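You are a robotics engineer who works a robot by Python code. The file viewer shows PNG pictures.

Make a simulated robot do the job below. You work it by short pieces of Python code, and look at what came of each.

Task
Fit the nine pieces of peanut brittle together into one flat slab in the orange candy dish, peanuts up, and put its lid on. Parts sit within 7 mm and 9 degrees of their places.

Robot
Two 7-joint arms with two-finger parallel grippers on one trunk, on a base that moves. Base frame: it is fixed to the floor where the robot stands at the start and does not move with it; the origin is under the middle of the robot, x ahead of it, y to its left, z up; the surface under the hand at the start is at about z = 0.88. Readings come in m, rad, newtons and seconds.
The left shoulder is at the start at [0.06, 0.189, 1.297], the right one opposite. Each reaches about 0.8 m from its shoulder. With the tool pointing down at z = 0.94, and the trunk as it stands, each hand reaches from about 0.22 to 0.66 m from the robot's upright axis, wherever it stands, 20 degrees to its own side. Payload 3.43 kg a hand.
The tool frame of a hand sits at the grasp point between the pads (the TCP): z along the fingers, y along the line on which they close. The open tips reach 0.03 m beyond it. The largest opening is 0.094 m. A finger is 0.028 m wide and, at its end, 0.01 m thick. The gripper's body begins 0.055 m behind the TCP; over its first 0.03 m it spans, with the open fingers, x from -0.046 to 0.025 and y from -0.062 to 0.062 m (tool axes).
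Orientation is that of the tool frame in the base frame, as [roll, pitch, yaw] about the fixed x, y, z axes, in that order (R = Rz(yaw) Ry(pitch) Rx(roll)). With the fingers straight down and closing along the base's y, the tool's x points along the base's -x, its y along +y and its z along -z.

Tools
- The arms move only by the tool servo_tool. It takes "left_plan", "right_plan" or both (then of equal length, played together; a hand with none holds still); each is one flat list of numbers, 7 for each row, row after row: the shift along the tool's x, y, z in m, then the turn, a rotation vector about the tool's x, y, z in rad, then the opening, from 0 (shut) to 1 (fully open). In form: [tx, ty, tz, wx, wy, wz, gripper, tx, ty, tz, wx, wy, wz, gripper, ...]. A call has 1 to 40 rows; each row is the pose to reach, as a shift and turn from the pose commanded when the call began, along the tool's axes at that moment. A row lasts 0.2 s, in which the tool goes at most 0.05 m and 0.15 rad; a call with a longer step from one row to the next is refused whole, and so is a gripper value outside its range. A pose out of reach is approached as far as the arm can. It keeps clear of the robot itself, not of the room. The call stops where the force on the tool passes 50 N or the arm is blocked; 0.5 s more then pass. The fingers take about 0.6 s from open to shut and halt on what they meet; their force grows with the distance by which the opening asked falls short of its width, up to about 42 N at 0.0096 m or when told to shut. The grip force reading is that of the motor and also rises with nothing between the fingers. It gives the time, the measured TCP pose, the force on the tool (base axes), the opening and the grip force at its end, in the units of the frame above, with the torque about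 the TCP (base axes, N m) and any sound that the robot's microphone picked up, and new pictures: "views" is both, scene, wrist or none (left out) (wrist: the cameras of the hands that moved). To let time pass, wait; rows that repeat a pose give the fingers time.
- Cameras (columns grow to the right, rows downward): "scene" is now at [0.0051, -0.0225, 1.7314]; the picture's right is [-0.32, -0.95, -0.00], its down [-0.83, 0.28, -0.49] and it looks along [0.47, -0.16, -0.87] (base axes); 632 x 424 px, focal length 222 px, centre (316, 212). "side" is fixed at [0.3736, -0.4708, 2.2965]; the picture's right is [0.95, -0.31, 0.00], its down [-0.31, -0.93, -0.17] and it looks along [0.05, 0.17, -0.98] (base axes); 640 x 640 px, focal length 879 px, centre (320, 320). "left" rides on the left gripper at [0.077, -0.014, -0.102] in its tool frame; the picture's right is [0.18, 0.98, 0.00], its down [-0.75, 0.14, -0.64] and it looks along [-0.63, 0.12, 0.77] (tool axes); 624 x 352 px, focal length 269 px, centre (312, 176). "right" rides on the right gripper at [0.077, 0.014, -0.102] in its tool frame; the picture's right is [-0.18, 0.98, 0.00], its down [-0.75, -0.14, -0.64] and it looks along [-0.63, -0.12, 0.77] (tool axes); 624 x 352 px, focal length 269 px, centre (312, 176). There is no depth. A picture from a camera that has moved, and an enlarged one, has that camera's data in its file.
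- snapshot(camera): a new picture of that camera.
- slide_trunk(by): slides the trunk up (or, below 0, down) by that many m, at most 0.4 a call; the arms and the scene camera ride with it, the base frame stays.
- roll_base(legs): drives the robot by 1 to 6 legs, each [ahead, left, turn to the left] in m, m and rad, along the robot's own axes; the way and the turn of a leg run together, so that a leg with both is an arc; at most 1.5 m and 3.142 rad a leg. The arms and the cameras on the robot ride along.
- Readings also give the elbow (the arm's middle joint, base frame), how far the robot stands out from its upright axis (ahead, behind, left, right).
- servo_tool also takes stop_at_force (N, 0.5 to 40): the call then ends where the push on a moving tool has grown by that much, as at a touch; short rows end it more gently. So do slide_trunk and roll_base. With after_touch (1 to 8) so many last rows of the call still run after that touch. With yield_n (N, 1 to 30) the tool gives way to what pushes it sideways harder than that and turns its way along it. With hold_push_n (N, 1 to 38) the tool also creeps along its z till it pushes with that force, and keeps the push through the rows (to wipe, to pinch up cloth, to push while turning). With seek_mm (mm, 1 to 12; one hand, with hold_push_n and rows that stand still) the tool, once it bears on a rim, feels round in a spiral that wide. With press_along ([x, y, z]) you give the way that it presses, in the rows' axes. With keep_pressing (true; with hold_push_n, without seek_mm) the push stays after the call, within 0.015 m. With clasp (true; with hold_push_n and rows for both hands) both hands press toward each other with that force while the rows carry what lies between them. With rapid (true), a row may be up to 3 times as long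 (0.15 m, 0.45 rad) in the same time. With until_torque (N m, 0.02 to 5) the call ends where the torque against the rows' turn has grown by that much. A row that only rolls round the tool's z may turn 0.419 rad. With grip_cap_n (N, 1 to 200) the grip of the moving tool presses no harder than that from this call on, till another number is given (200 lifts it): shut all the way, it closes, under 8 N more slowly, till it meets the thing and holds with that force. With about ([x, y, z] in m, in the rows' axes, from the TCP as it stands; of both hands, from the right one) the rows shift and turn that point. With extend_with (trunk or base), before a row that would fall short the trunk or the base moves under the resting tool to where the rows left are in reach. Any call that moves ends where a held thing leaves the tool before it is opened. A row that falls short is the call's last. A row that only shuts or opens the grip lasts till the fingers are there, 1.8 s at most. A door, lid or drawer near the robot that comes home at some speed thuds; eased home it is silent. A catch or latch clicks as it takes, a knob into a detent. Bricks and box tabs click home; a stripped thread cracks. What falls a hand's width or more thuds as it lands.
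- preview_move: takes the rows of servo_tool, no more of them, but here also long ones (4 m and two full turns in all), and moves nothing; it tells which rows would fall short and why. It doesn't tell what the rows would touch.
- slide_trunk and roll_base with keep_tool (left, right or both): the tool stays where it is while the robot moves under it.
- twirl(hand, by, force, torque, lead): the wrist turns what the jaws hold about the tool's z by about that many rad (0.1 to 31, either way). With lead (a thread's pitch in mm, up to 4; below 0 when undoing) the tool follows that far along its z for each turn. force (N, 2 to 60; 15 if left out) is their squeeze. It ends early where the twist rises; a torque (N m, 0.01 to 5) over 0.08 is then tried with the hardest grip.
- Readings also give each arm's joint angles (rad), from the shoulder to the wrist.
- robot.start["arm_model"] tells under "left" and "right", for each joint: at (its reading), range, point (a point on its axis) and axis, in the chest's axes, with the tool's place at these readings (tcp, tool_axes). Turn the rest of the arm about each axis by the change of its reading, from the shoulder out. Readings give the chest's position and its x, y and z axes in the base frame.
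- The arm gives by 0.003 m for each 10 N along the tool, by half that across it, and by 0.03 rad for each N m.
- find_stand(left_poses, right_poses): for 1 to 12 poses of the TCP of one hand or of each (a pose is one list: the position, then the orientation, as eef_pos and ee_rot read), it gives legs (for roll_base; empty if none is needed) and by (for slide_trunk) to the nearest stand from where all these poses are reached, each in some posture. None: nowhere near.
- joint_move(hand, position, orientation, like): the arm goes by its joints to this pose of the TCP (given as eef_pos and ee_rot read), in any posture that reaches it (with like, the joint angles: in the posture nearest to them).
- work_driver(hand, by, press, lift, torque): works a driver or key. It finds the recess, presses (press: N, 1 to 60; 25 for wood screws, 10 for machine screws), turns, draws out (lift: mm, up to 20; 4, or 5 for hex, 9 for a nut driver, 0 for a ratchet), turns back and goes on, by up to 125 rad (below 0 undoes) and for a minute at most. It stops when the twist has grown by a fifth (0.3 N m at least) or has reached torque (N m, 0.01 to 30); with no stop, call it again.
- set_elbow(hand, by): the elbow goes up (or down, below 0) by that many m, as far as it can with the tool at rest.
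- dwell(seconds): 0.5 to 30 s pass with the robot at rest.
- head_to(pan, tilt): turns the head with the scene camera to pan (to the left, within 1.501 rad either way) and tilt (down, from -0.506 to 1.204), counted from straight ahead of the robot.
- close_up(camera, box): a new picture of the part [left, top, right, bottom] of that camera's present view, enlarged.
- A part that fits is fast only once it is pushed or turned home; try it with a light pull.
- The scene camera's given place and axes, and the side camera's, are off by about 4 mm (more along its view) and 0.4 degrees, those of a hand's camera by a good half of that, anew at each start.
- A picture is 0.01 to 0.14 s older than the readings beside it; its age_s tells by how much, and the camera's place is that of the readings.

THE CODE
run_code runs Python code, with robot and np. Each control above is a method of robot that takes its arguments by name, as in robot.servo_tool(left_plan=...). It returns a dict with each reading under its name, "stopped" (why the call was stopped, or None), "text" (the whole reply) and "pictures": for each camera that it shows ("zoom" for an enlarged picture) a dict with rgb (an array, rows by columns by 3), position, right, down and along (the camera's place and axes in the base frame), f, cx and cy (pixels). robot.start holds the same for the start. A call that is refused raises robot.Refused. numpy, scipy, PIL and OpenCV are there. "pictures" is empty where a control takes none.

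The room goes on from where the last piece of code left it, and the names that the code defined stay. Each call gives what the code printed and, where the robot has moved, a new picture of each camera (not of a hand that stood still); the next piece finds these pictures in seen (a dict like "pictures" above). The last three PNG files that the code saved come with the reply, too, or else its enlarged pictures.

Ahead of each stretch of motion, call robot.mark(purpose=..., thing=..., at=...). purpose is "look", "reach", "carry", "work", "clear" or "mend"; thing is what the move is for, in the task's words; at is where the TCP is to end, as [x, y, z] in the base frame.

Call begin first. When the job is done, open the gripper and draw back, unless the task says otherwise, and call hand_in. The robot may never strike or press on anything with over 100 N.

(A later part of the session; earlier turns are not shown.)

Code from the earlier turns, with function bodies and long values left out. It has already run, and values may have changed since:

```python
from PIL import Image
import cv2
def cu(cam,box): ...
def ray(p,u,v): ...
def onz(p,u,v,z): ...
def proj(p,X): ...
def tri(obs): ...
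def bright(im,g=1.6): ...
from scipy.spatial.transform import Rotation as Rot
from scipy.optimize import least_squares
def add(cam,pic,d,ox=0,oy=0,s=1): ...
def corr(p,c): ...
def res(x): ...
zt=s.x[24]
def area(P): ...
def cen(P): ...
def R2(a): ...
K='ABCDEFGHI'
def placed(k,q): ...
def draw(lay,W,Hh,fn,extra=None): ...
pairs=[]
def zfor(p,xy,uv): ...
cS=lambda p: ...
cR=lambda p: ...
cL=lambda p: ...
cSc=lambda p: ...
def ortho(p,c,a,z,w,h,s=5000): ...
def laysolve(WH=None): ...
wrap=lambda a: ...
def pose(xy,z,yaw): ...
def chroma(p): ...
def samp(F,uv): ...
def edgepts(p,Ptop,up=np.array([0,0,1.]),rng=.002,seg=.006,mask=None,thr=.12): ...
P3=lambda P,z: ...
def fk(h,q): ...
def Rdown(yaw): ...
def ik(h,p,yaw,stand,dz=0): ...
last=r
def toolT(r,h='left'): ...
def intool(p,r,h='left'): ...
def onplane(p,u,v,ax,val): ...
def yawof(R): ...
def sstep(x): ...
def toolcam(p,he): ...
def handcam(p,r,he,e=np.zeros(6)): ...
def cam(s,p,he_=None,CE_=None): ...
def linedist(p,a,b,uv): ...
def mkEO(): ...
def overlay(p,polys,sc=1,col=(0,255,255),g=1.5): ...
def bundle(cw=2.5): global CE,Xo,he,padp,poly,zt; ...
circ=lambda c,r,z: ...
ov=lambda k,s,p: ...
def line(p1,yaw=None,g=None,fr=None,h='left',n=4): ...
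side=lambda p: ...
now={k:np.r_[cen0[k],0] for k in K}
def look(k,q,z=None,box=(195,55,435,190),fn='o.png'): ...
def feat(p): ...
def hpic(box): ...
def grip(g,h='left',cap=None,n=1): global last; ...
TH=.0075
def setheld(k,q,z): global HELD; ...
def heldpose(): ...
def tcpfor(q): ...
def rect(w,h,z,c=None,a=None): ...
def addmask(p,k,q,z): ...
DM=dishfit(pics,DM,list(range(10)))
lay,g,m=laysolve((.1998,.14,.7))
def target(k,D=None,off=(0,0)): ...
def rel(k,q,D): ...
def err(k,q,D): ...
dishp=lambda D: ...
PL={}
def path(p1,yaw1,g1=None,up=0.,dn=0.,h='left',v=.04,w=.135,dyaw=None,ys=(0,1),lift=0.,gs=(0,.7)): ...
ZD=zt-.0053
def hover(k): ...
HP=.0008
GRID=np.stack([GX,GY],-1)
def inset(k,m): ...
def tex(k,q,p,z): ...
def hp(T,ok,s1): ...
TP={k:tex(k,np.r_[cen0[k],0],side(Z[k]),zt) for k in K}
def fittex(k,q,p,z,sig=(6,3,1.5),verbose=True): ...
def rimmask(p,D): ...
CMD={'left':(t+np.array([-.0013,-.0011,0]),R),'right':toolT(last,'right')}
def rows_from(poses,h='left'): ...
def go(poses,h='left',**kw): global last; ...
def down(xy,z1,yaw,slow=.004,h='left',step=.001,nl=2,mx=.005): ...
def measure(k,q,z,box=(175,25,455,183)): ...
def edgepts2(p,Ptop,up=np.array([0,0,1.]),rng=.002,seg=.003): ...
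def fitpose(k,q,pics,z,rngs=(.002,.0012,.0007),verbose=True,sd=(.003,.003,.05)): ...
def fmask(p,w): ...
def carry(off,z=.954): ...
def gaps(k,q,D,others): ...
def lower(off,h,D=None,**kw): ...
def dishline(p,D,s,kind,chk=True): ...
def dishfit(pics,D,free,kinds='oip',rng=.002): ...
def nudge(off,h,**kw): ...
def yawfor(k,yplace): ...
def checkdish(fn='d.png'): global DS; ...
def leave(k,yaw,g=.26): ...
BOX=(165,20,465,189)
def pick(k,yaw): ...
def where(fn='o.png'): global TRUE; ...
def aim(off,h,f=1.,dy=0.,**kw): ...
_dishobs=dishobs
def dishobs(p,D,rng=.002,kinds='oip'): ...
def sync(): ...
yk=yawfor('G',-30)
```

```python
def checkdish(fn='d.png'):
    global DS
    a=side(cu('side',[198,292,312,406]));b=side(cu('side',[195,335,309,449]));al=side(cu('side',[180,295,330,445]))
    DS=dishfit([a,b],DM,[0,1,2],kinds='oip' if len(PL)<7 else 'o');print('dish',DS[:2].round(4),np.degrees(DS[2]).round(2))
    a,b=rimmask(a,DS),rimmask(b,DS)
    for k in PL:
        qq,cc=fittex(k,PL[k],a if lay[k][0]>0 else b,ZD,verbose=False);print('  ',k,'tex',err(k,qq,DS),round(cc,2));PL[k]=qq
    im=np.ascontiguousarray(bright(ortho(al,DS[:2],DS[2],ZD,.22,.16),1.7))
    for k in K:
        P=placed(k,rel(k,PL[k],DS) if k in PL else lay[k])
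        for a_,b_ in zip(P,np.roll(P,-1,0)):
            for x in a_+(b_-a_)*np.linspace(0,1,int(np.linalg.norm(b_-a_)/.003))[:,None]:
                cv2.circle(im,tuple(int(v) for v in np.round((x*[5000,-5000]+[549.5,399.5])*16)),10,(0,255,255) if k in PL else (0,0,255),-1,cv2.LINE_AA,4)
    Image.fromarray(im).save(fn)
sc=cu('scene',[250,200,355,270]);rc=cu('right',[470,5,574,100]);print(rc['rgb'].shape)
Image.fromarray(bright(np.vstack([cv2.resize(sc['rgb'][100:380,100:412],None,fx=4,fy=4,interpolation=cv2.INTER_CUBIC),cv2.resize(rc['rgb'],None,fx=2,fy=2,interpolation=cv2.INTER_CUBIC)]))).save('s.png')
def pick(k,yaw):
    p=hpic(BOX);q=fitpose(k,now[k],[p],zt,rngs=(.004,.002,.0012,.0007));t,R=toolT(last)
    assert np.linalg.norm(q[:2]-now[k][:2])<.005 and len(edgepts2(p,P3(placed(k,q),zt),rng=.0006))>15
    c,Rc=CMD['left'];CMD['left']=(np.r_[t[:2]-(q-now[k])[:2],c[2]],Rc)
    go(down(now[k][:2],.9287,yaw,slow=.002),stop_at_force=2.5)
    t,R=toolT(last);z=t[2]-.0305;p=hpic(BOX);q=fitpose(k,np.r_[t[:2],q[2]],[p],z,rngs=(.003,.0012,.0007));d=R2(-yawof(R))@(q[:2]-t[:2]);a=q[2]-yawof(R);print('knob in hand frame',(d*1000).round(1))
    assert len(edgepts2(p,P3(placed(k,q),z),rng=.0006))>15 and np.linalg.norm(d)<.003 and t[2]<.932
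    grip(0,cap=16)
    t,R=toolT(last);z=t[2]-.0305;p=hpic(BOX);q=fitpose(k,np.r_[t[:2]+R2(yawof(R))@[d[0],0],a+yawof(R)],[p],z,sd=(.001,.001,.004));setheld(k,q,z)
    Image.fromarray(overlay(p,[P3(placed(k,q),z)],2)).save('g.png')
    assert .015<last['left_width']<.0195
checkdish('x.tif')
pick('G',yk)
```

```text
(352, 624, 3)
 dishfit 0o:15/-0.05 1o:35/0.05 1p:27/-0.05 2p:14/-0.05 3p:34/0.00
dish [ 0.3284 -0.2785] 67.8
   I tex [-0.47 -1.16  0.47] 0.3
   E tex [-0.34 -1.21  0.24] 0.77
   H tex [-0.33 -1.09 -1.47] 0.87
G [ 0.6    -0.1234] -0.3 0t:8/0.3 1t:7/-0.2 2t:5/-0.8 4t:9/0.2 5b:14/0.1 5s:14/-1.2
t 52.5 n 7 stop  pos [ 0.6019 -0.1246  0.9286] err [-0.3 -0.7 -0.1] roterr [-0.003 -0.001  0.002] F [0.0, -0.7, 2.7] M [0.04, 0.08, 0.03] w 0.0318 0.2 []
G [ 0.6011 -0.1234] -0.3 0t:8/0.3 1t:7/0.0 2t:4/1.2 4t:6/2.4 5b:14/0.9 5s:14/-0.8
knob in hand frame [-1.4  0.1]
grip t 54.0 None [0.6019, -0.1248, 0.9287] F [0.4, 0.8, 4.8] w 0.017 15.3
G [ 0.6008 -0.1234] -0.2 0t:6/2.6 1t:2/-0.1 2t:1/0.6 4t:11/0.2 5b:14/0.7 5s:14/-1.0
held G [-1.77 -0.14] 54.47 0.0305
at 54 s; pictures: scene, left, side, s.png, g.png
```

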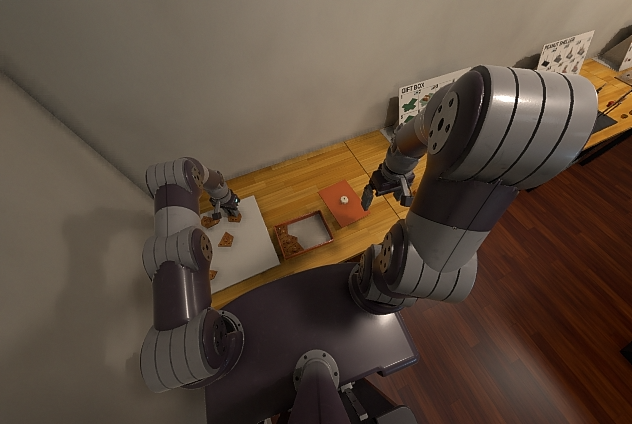

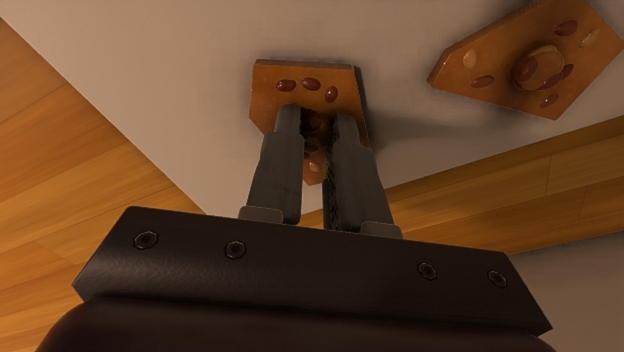

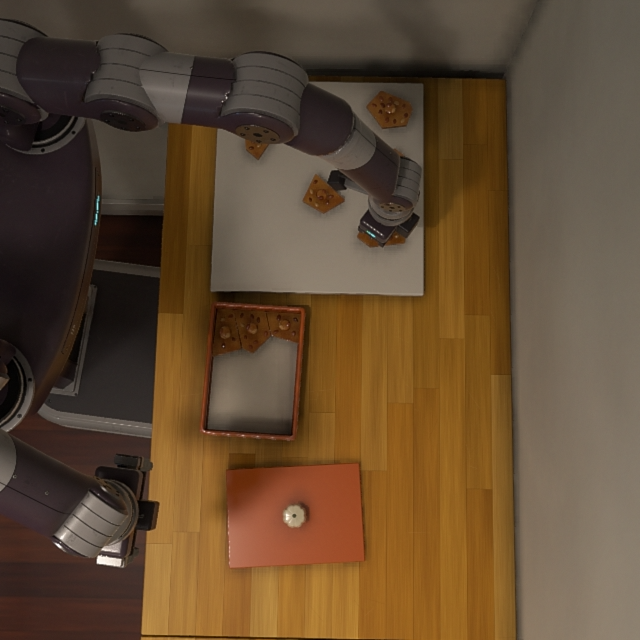

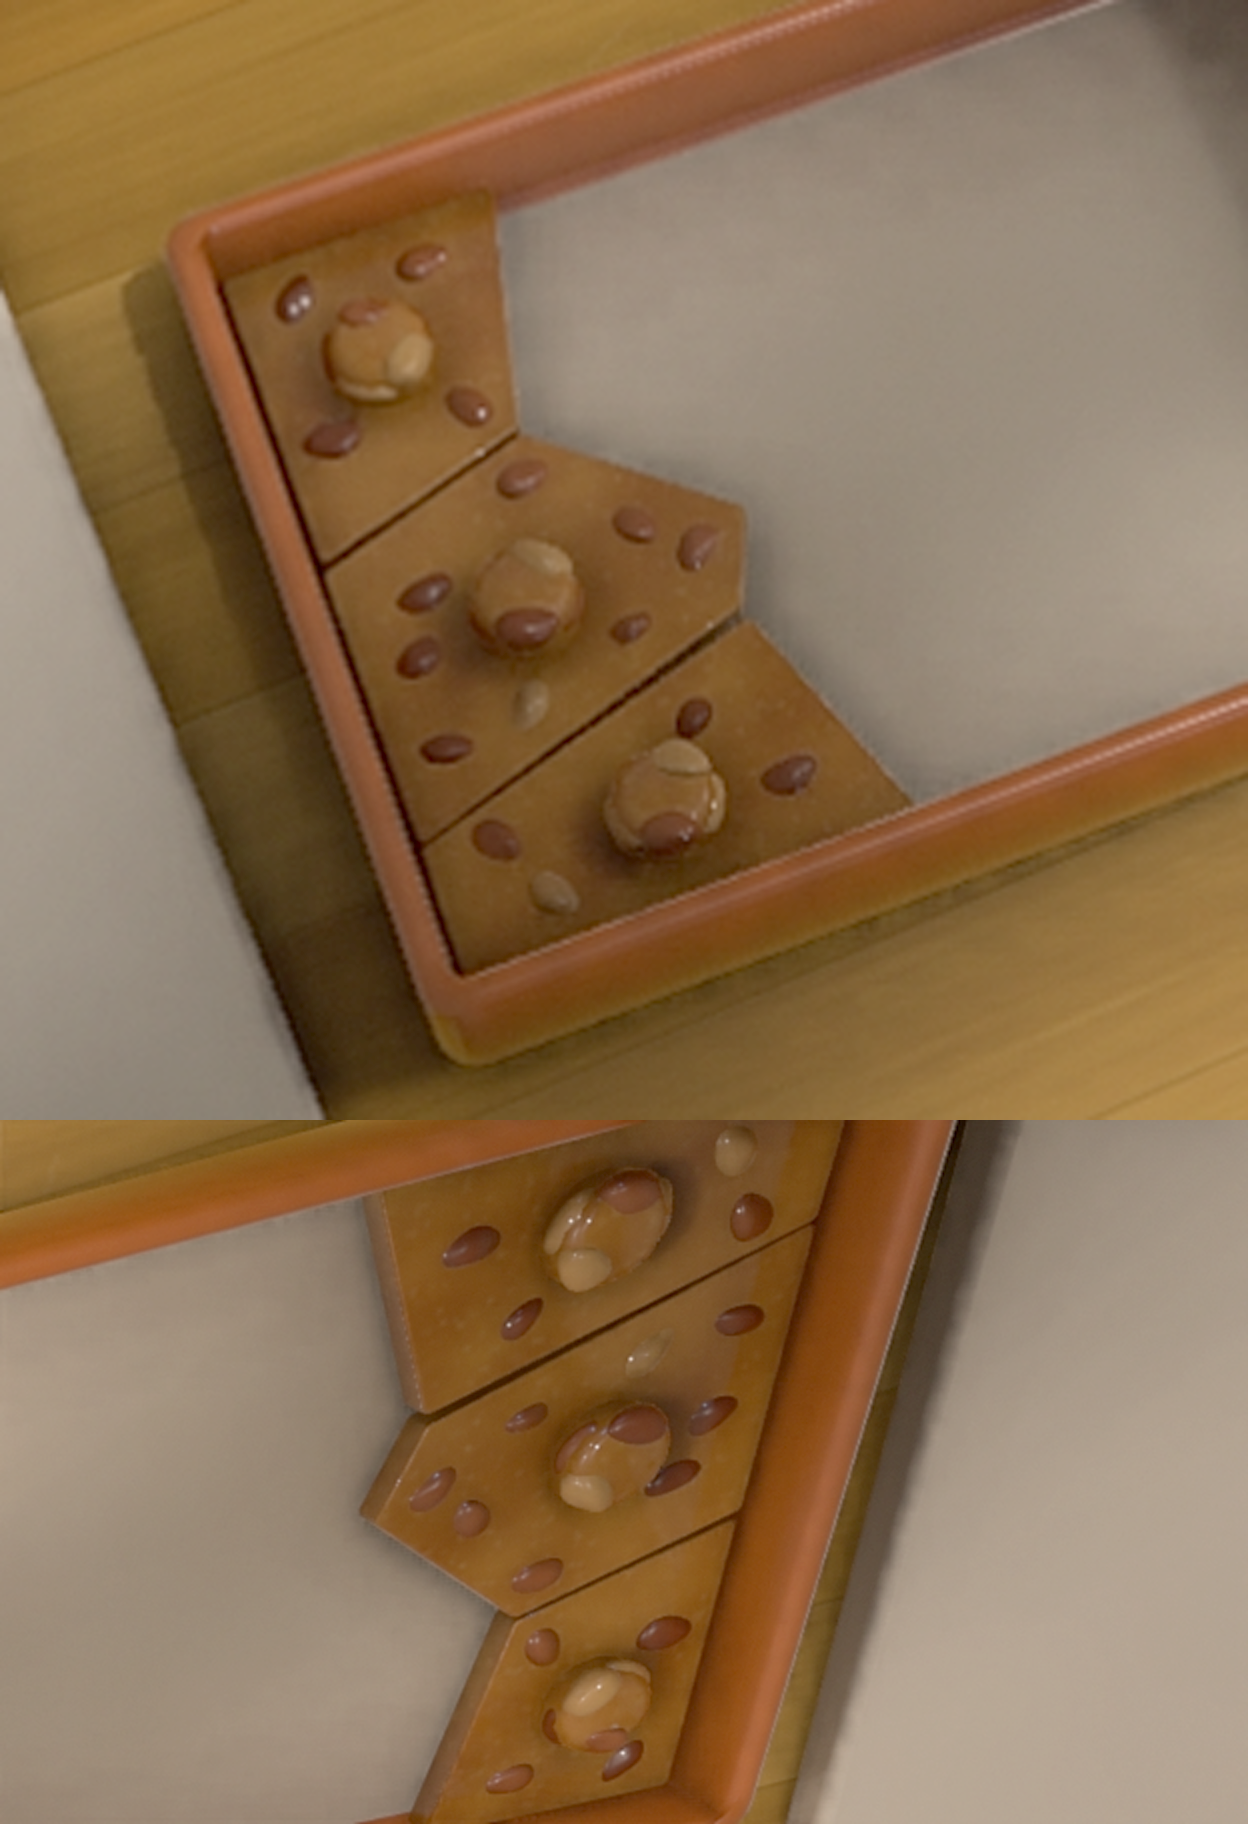

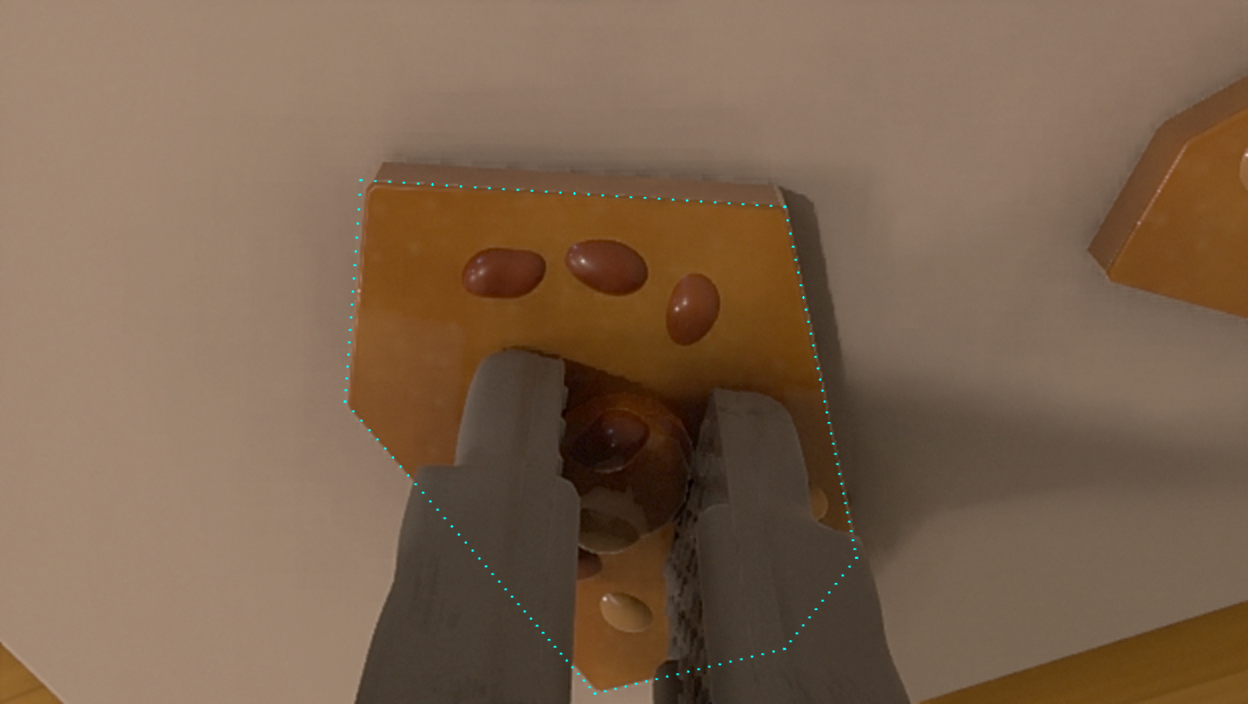

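```python
def locate(ks,boxes):
    """true tool pose from pieces still lying where they were measured"""
    t,R=toolT(last);ph=[hpic(b) for b in boxes];e=np.zeros(6);W=[1,.5,.5]
    for p in ph: feat(p)
    def ce(p,e):
        c=corr(p,np.r_[0,0,0,e[3:]]);c['position']=t+e[:3]+Rot.from_rotvec(e[3:]).apply(p['position']-t);return c
    for rg in(.003,.0015,.0007):
        ob=[]
        for i,p in enumerate(ph):
            for k in ks:
                P=P3(placed(k,now[k]),zt)
                if ((P-p['position'])@p['along']).min()<.03: continue
                for o in edgepts2(ce(p,e),P,rng=rg):
                    Q=P-[0,0,TH*(o[1]==1)];ob.append((i,Q[o[0]],Q[(o[0]+1)%len(Q)],o[2],W[o[1]],'%s%d%s'%(k,o[0],'tbs'[o[1]])))
        def f(e):
            cs=[ce(p,e) for p in ph];return np.r_[[linedist(cs[i],a,b,uv)*w for i,a,b,uv,w,_ in ob],e/[.002,.002,.002,.002,.002,.003]]
        s=least_squares(f,e,x_scale=.001,loss='soft_l1',f_scale=.5);e=s.x
    d={}
    for o,r_ in zip(ob,s.fun): d.setdefault(o[5],[]).append(r_/o[4])
    print('corr',(e*1000).round(1),'true',(t+e[:3]).round(4),'dz',round(t[2]+e[2]-zt,4),' '.join('%s:%d/%.1f'%(a,len(v),np.median(v)) for a,v in sorted(d.items())))
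    return e
e=locate('GD',[BOX,(400,0,624,126)])
for dz in(.0305,.0315,.0325):
    t,R=toolT(last);q=fitpose('G',heldpose()[0],[hpic(BOX)],t[2]-dz);print(dz,(R2(-yawof(R))@(q[:2]-t[:2])*1000).round(2))
```

```text
corr [ 1.  -0.2  1.4 -0.3  3.4  0.9] true [ 0.6029 -0.125   0.9301] dz 0.0317 D0b:12/0.6 D0s:12/-2.8 D1b:8/-0.4 D1s:8/0.3 D2t:28/-0.7 D3t:10/0.2 D4t:7/-0.6 G0t:8/0.6 G1t:2/-1.6 G2t:1/-0.2 G4t:11/-0.0 G5b:14/-0.2 G5s:14/-1.6
G [ 0.6008 -0.1234] -0.3 0t:6/2.6 1t:2/-0.0 2t:1/0.6 4t:11/0.2 5b:14/0.7 5s:14/-1.0
0.0305 [-1.76 -0.15]
G [ 0.6012 -0.1236] -0.3 0t:8/0.6 1t:2/-1.7 2t:1/-0.5 4t:11/0.2 5b:14/0.4 5s:14/-1.3
0.0315 [-1.4   0.13]
G [ 0.6014 -0.1237] -0.1 0t:8/-0.1 4t:11/-0.0 5b:14/0.7 5s:14/-0.6
0.0325 [-1.24  0.22]
at 54 s; pictures: 211_zoom.png, 212_zoom.png, 213_zoom.png
```

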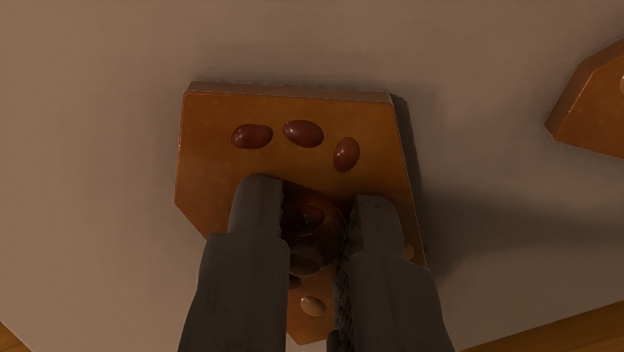

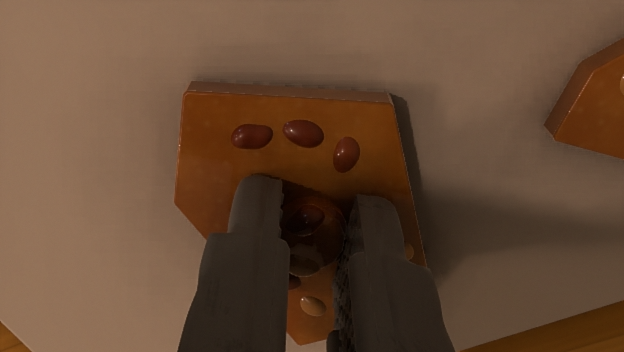

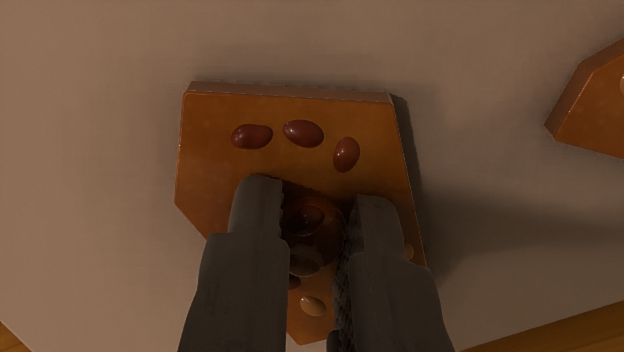

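```python
HELD.update(d=np.array([-.0014,.0001]),dz=.0316)
carry((-.0035,-.0015));where()
```

```text
every row is in reach
t 57.4 n 15 stop  pos [ 0.2963 -0.2691  0.9547] err [-0.3 -0.5  0.7] roterr [ 0.001  0.001 -0.003] F [0.2, -0.6, -0.5] M [-0.01, -0.03, 0.03] w 0.017 16.4 []
corr [-0.1 -1.1 -2.7 -0.7 -0.7 -1.7] 1i:24/0.0 2o:18/-1.0 2p:30/0.5 3p:2/2.5
over floor 30.0 27.3 err seen [-5.14 -1.73 -0.25] err read [-4.05 -1.43 -0.15]
gaps seen {'H': [5.9, 7.3], 'E': [6.0, 5.6], 'wall2': [2.9, 2.6]}
at 57 s; pictures: scene, left, side, o.png
```

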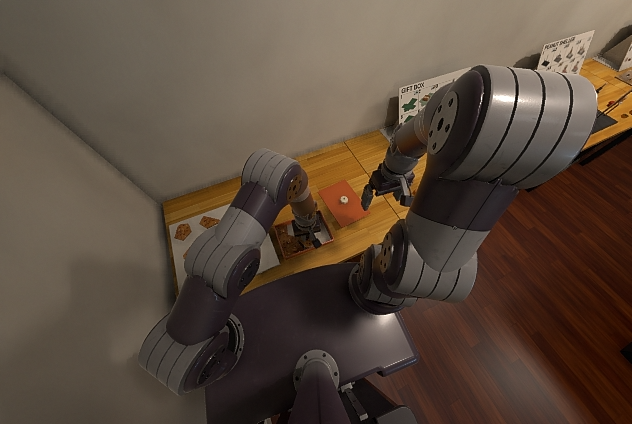

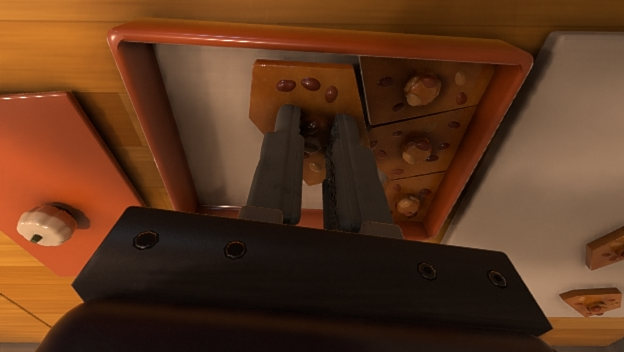

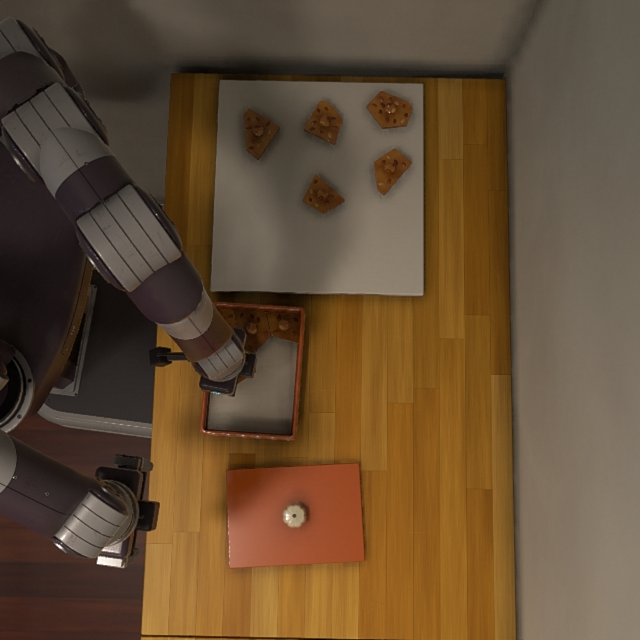

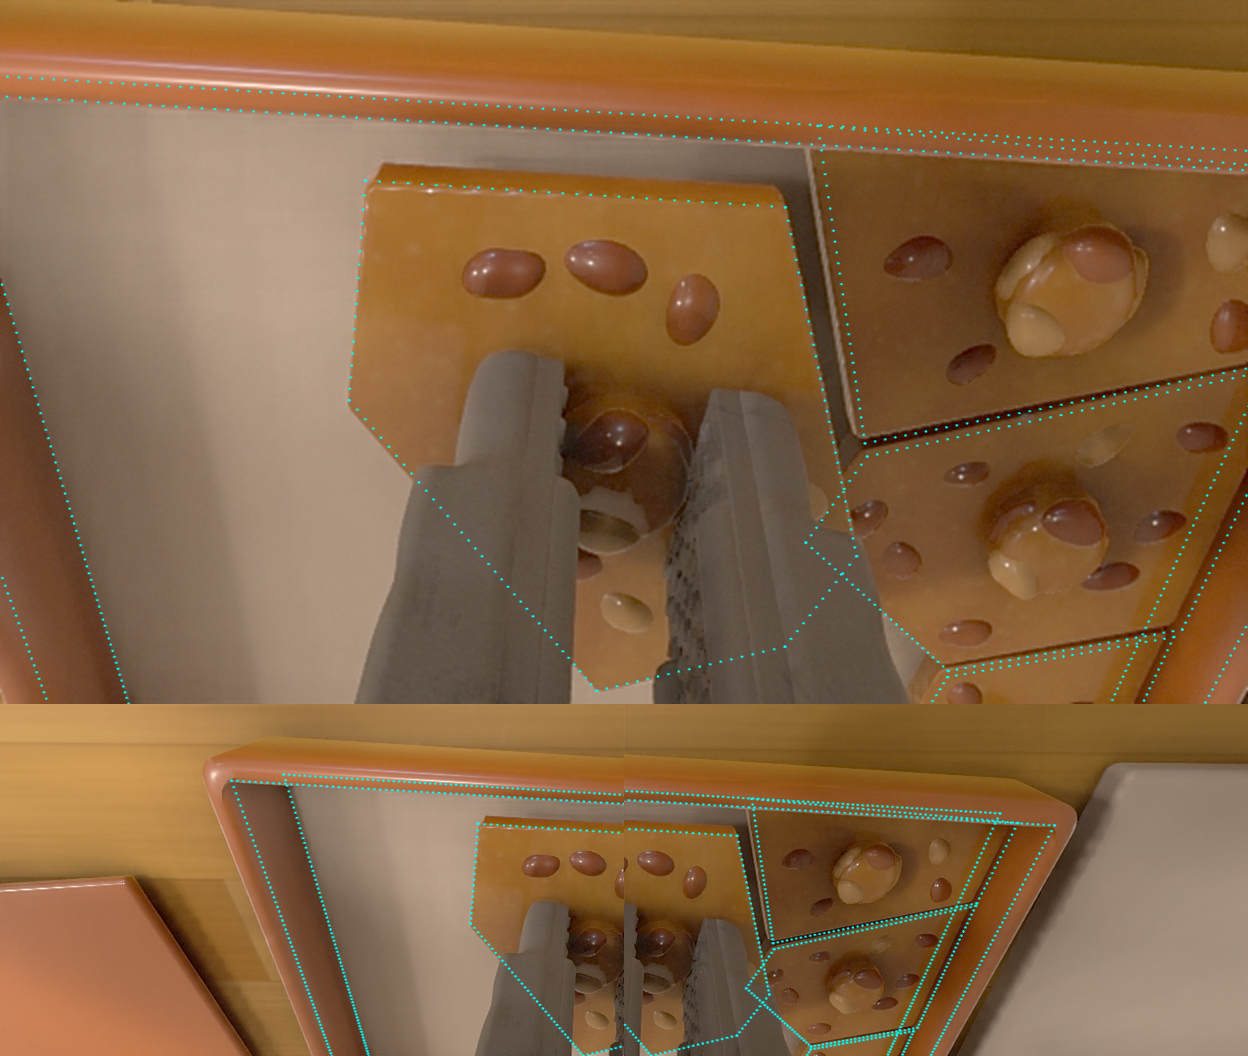

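```python
def where(fn='o.png'):
    global TRUE
    k=HELD['k'];q,z=heldpose();t,R=toolT(last)
    ph=[addmask(hpic(b),k,q,z) for b in(BOX,(0,0,330,186),(294,0,624,186),(0,120,330,306),(294,120,624,306))]
    for x in ph: feat(x)
    def ce(p,e):
        c=corr(p,np.r_[0,0,0,e[3:]]);c['position']=t+e[:3]+Rot.from_rotvec(e[3:]).apply(p['position']-t);return c
    pm=[dict(x) for x in ph];pr=[rimmask(x,DS) for x in ph]
    vis=[j for j in PL if ((P3(placed(j,PL[j]),ZD)-ph[0]['position'])@ph[0]['along']).min()>.02]
    for x in pm:
        for j in vis: addmask(x,j,PL[j],ZD)
    free={(a,i) for a,i,b,j in pairs+[(b,j,a,i) for a,i,b,j in pairs] if b not in PL}
    e=np.zeros(6);pts=[]
    for j in vis:
        oks=[tex(j,PL[j],x,ZD)[1]&TP[j][1] for x in pr];i=int(np.argmax([o.sum() for o in oks]))
        if oks[i].sum()<3500: continue
        qq,cc=fittex(j,PL[j],pr[i],ZD,verbose=False);m=GRID[oks[i]].mean(0);w=lambda q_:np.r_[q_[:2]+R2(q_[2])@m,ZD+HP]
        if cc>.5 and np.linalg.norm(w(qq)-w(PL[j]))<.004 and abs(wrap(qq[2]-PL[j][2]))<.04: pts.append((i,w(PL[j]),proj(pr[i],w(qq)),j))
    for rg in(.0025,.001):
        ob=[]
        for i,x in enumerate(pm):
            for o in dishobs(ce(x,e),DS,rg):
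                L=dishline(o[0],DS,o[1],o[2],False);ob.append((i,L[0]-.005*L[1],L[0]+.005*L[1],o[3],{'i':.5,'p':.15,'o':.1}[o[2]],'%d%s'%o[1:3]))
        for j in vis:
            P=P3(placed(j,PL[j]),ZD)
            for o in edgepts2(ce(pr[0],e),P,rng=rg):
                if (j,o[0]) in free and o[1]!=1: ob.append((0,P[o[0]],P[(o[0]+1)%len(P)],o[2],.3,'%s%d%s'%(j,o[0],'tbs'[o[1]])))
        def f(e):
            cs=[ce(x,e) for x in pm]
            return np.r_[[linedist(cs[i],a,b,uv)*w for i,a,b,uv,w,_ in ob],np.ravel([(proj(cs[i],Xw)-uv)*1.2 for i,Xw,uv,_ in pts]),e/[.001,.001,.0006,.002,.002,.002]]
        s=least_squares(f,e,x_scale=.001,loss='soft_l1',f_scale=1.5);e=s.x
    d={}
    for o,r_ in zip(ob,s.fun): d.setdefault(o[5],[]).append(r_/o[4])
    print('corr',(e*1000).round(1),' '.join('%s:%d/%.1f'%(a,len(v),np.median(v)) for a,v in sorted(d.items())),[(j,(proj(ce(pm[i],e),Xw)-uv).round(1).tolist()) for i,Xw,uv,j in pts])
    qt=q+[e[0],e[1],e[5]];TRUE=e;oth_={j:rel(j,PL[j],DS) for j in PL}
    print('over floor',round((z-ZD)*1000,1),round((z+e[2]-ZD)*1000,1),'err seen',err(k,qt,DS),'err read',err(k,q,DS),'true-cmd',((t+e[:3]-CMD['left'][0])*1000).round(1));print('gaps seen',gaps(k,qt,DS,oth_))
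    po=[P3(placed(k,qt),z+e[2])]+[P3(placed(j,PL[j]),ZD) for j in vis]+dishp(DS)
    Image.fromarray(np.vstack([overlay(ce(ph[0],e),po,2,g=1.9),np.hstack([overlay(ce(x,e),po,1,g=1.9) for x in ph[1:3]])])).save(fn)
where('x.tif')
aim((-.002,-.001),.002,f=.7,slow=.002,step=.002);where()
```

```text
corr [-0.2 -0.2 -0.6  0.3 -0.6 -3.6] 0o:11/-2.3 1i:24/0.2 2o:18/-2.4 2p:30/-0.1 3p:3/-0.0 H0s:14/-1.1 [('E', [-0.5, 0.8]), ('H', [-1.2, 1.0])]
over floor 30.0 29.4 err seen [-4.31 -1.29 -0.36] err read [-4.05 -1.43 -0.15] true-cmd [-0.5 -0.6 -0. ]
gaps seen {'H': [5.0, 6.4], 'E': [5.5, 5.0], 'wall2': [2.5, 2.1]}
t 59.2 n 7 stop  pos [ 0.2965 -0.2676  0.9262] err [-0.5 -1.  -0.5] roterr [ 0.001 -0.     0.002] F [0.6, 0.1, -0.1] M [-0.01, -0.02, 0.01] w 0.017 15.7 []
corr [ 0.2 -0.3  0.8  0.3 -0.9 -6. ] 1i:9/0.5 2p:18/0.9 H0s:10/-1.5 [('E', [-0.1, 0.9]), ('H', [-0.9, 0.7])]
over floor 1.5 2.3 err seen [-2.78 -1.33  0.02] err read [-2.6  -1.04  0.36] true-cmd [-0.2 -1.1  0.3]
gaps seen {'H': [3.4, 5.1], 'E': [3.9, 3.6], 'wall2': [2.4, 2.3]}
at 59 s; pictures: scene, left, side, o.png
```

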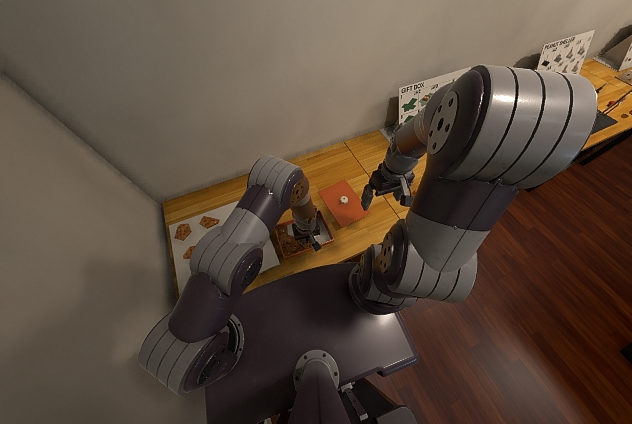

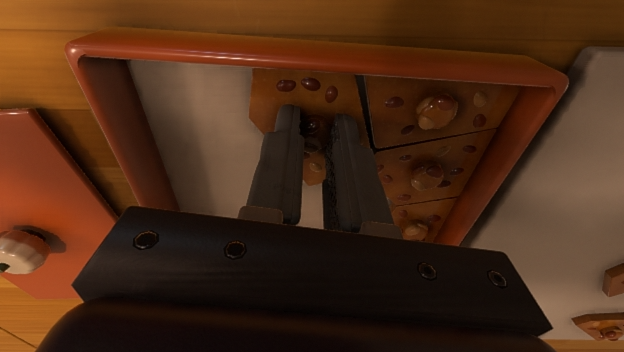

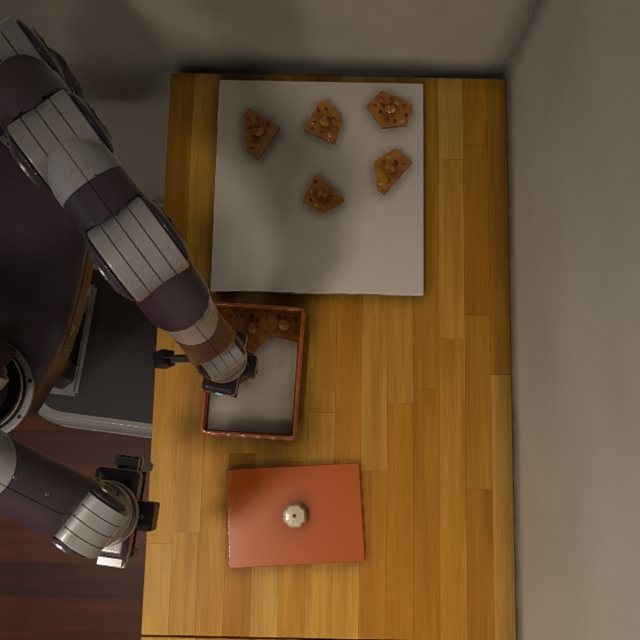

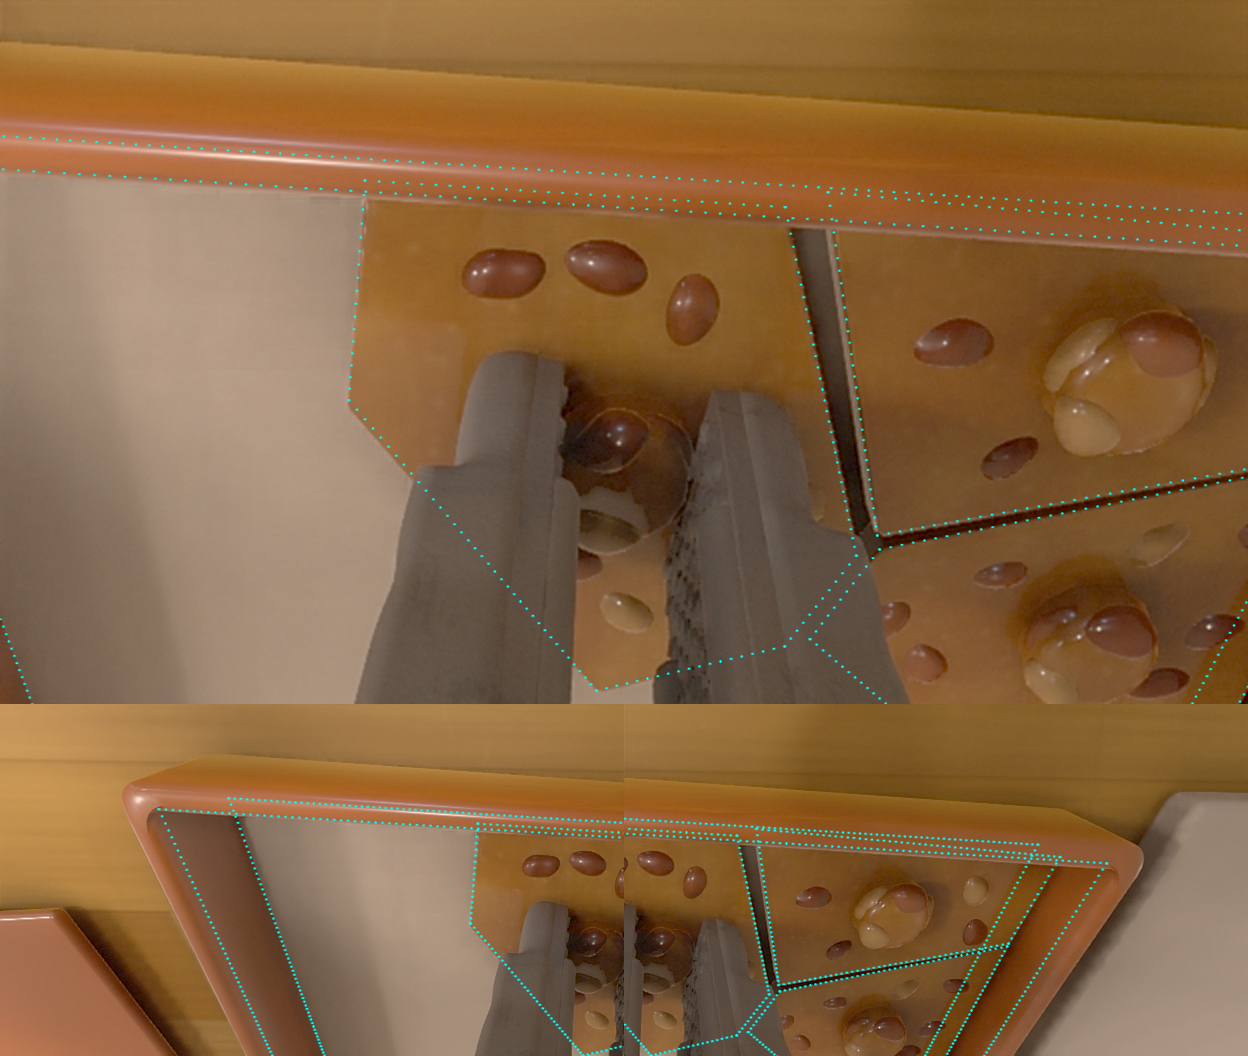

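```python
aim((-.0001,.0002),-.001,f=1,slow=.004,step=.001,nl=2);where()
```

```text
t 60.1 n 3 stop  pos [ 0.2956 -0.2637  0.9251] err [-0.9  0.   1.6] roterr [-0.001  0.     0.002] F [-0.4, -0.9, 2.6] M [0.0, 0.01, -0.03] w 0.017 16.1 []
corr [ 0.5 -1.6 -0.   0.9 -1.2 -4.8] 1i:11/0.6 2p:17/-0.9 H0s:1/-3.2 [('E', [0.0, 0.6]), ('H', [-0.8, 1.0])]
over floor 0.4 0.4 err seen [-0.66  0.22  0.09] err read [0.67 1.27 0.36] true-cmd [-0.3 -1.6  1.3]
gaps seen {'H': [0.9, 2.6], 'E': [2.5, 2.2], 'wall2': [0.8, 0.8]}
at 60 s; pictures: scene, side, o.png
```

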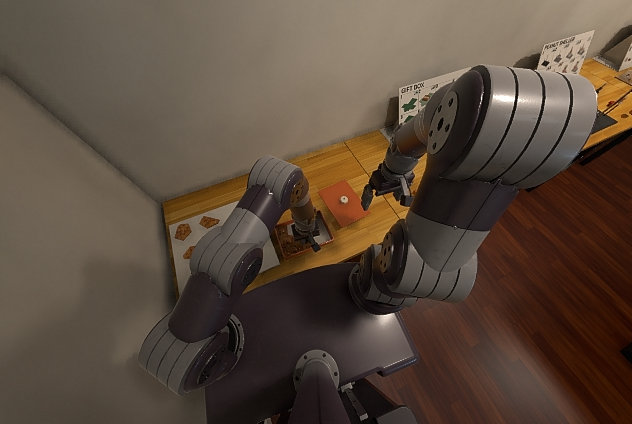

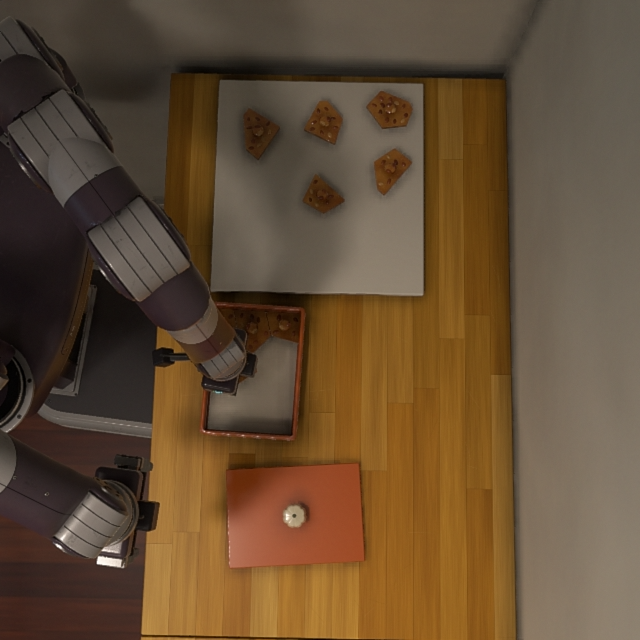

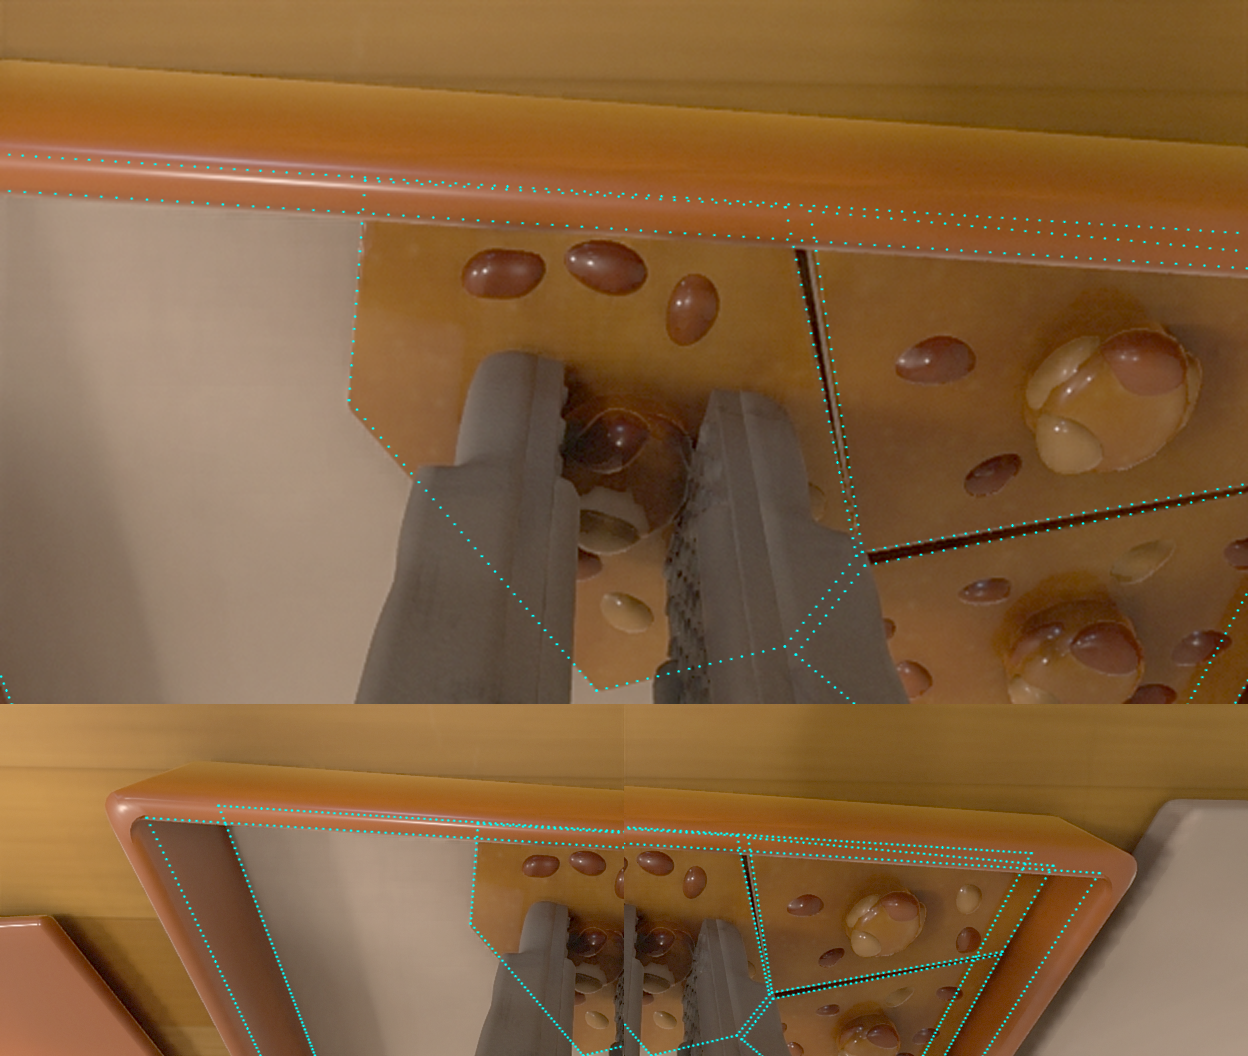

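```python
def sync():
    t,R=toolT(last);c,Rc=CMD['left'];CMD['left']=(np.r_[(t+TRUE[:3])[:2]*.6+.4*c[:2],c[2]],Rc)
sync()
yk=yawfor('C',-112);leave('C',yk)
q=hover('C');checkdish()
```

```text
grip t 61.6 None [0.2953, -0.2632, 0.925] F [-0.1, 0.3, 2.9] w 0.0244 0.1
t 66.4 n 20 stop  pos [0.6828 0.0718 0.9483] err [0.8 0.7 0.3] roterr [-0.003  0.003 -0.003] F [0.4, 0.9, -0.1] M [0.02, -0.01, 0.0] w 0.0311 0.2 []
C [0.682  0.0719] -0.2 0b:14/0.6 0s:14/0.4 1b:12/0.1 1s:12/-1.1 2t:3/0.3 4t:9/0.1 5t:4/-0.8
  shift [-0.   0.8]
 dishfit 0o:15/-0.05 1o:35/0.00 1p:15/-0.05 2p:14/-0.05 3p:34/0.05
dish [ 0.3284 -0.2785] 67.8
   I tex [-0.46 -1.17  0.37] 0.3
   E tex [-0.34 -1.22  0.23] 0.78
   H tex [-0.18 -1.11 -1.34] 0.88
   G tex [ 0.09 -0.22  0.7 ] 0.89
at 66 s; pictures: scene, left, side, o.png, d.png
```

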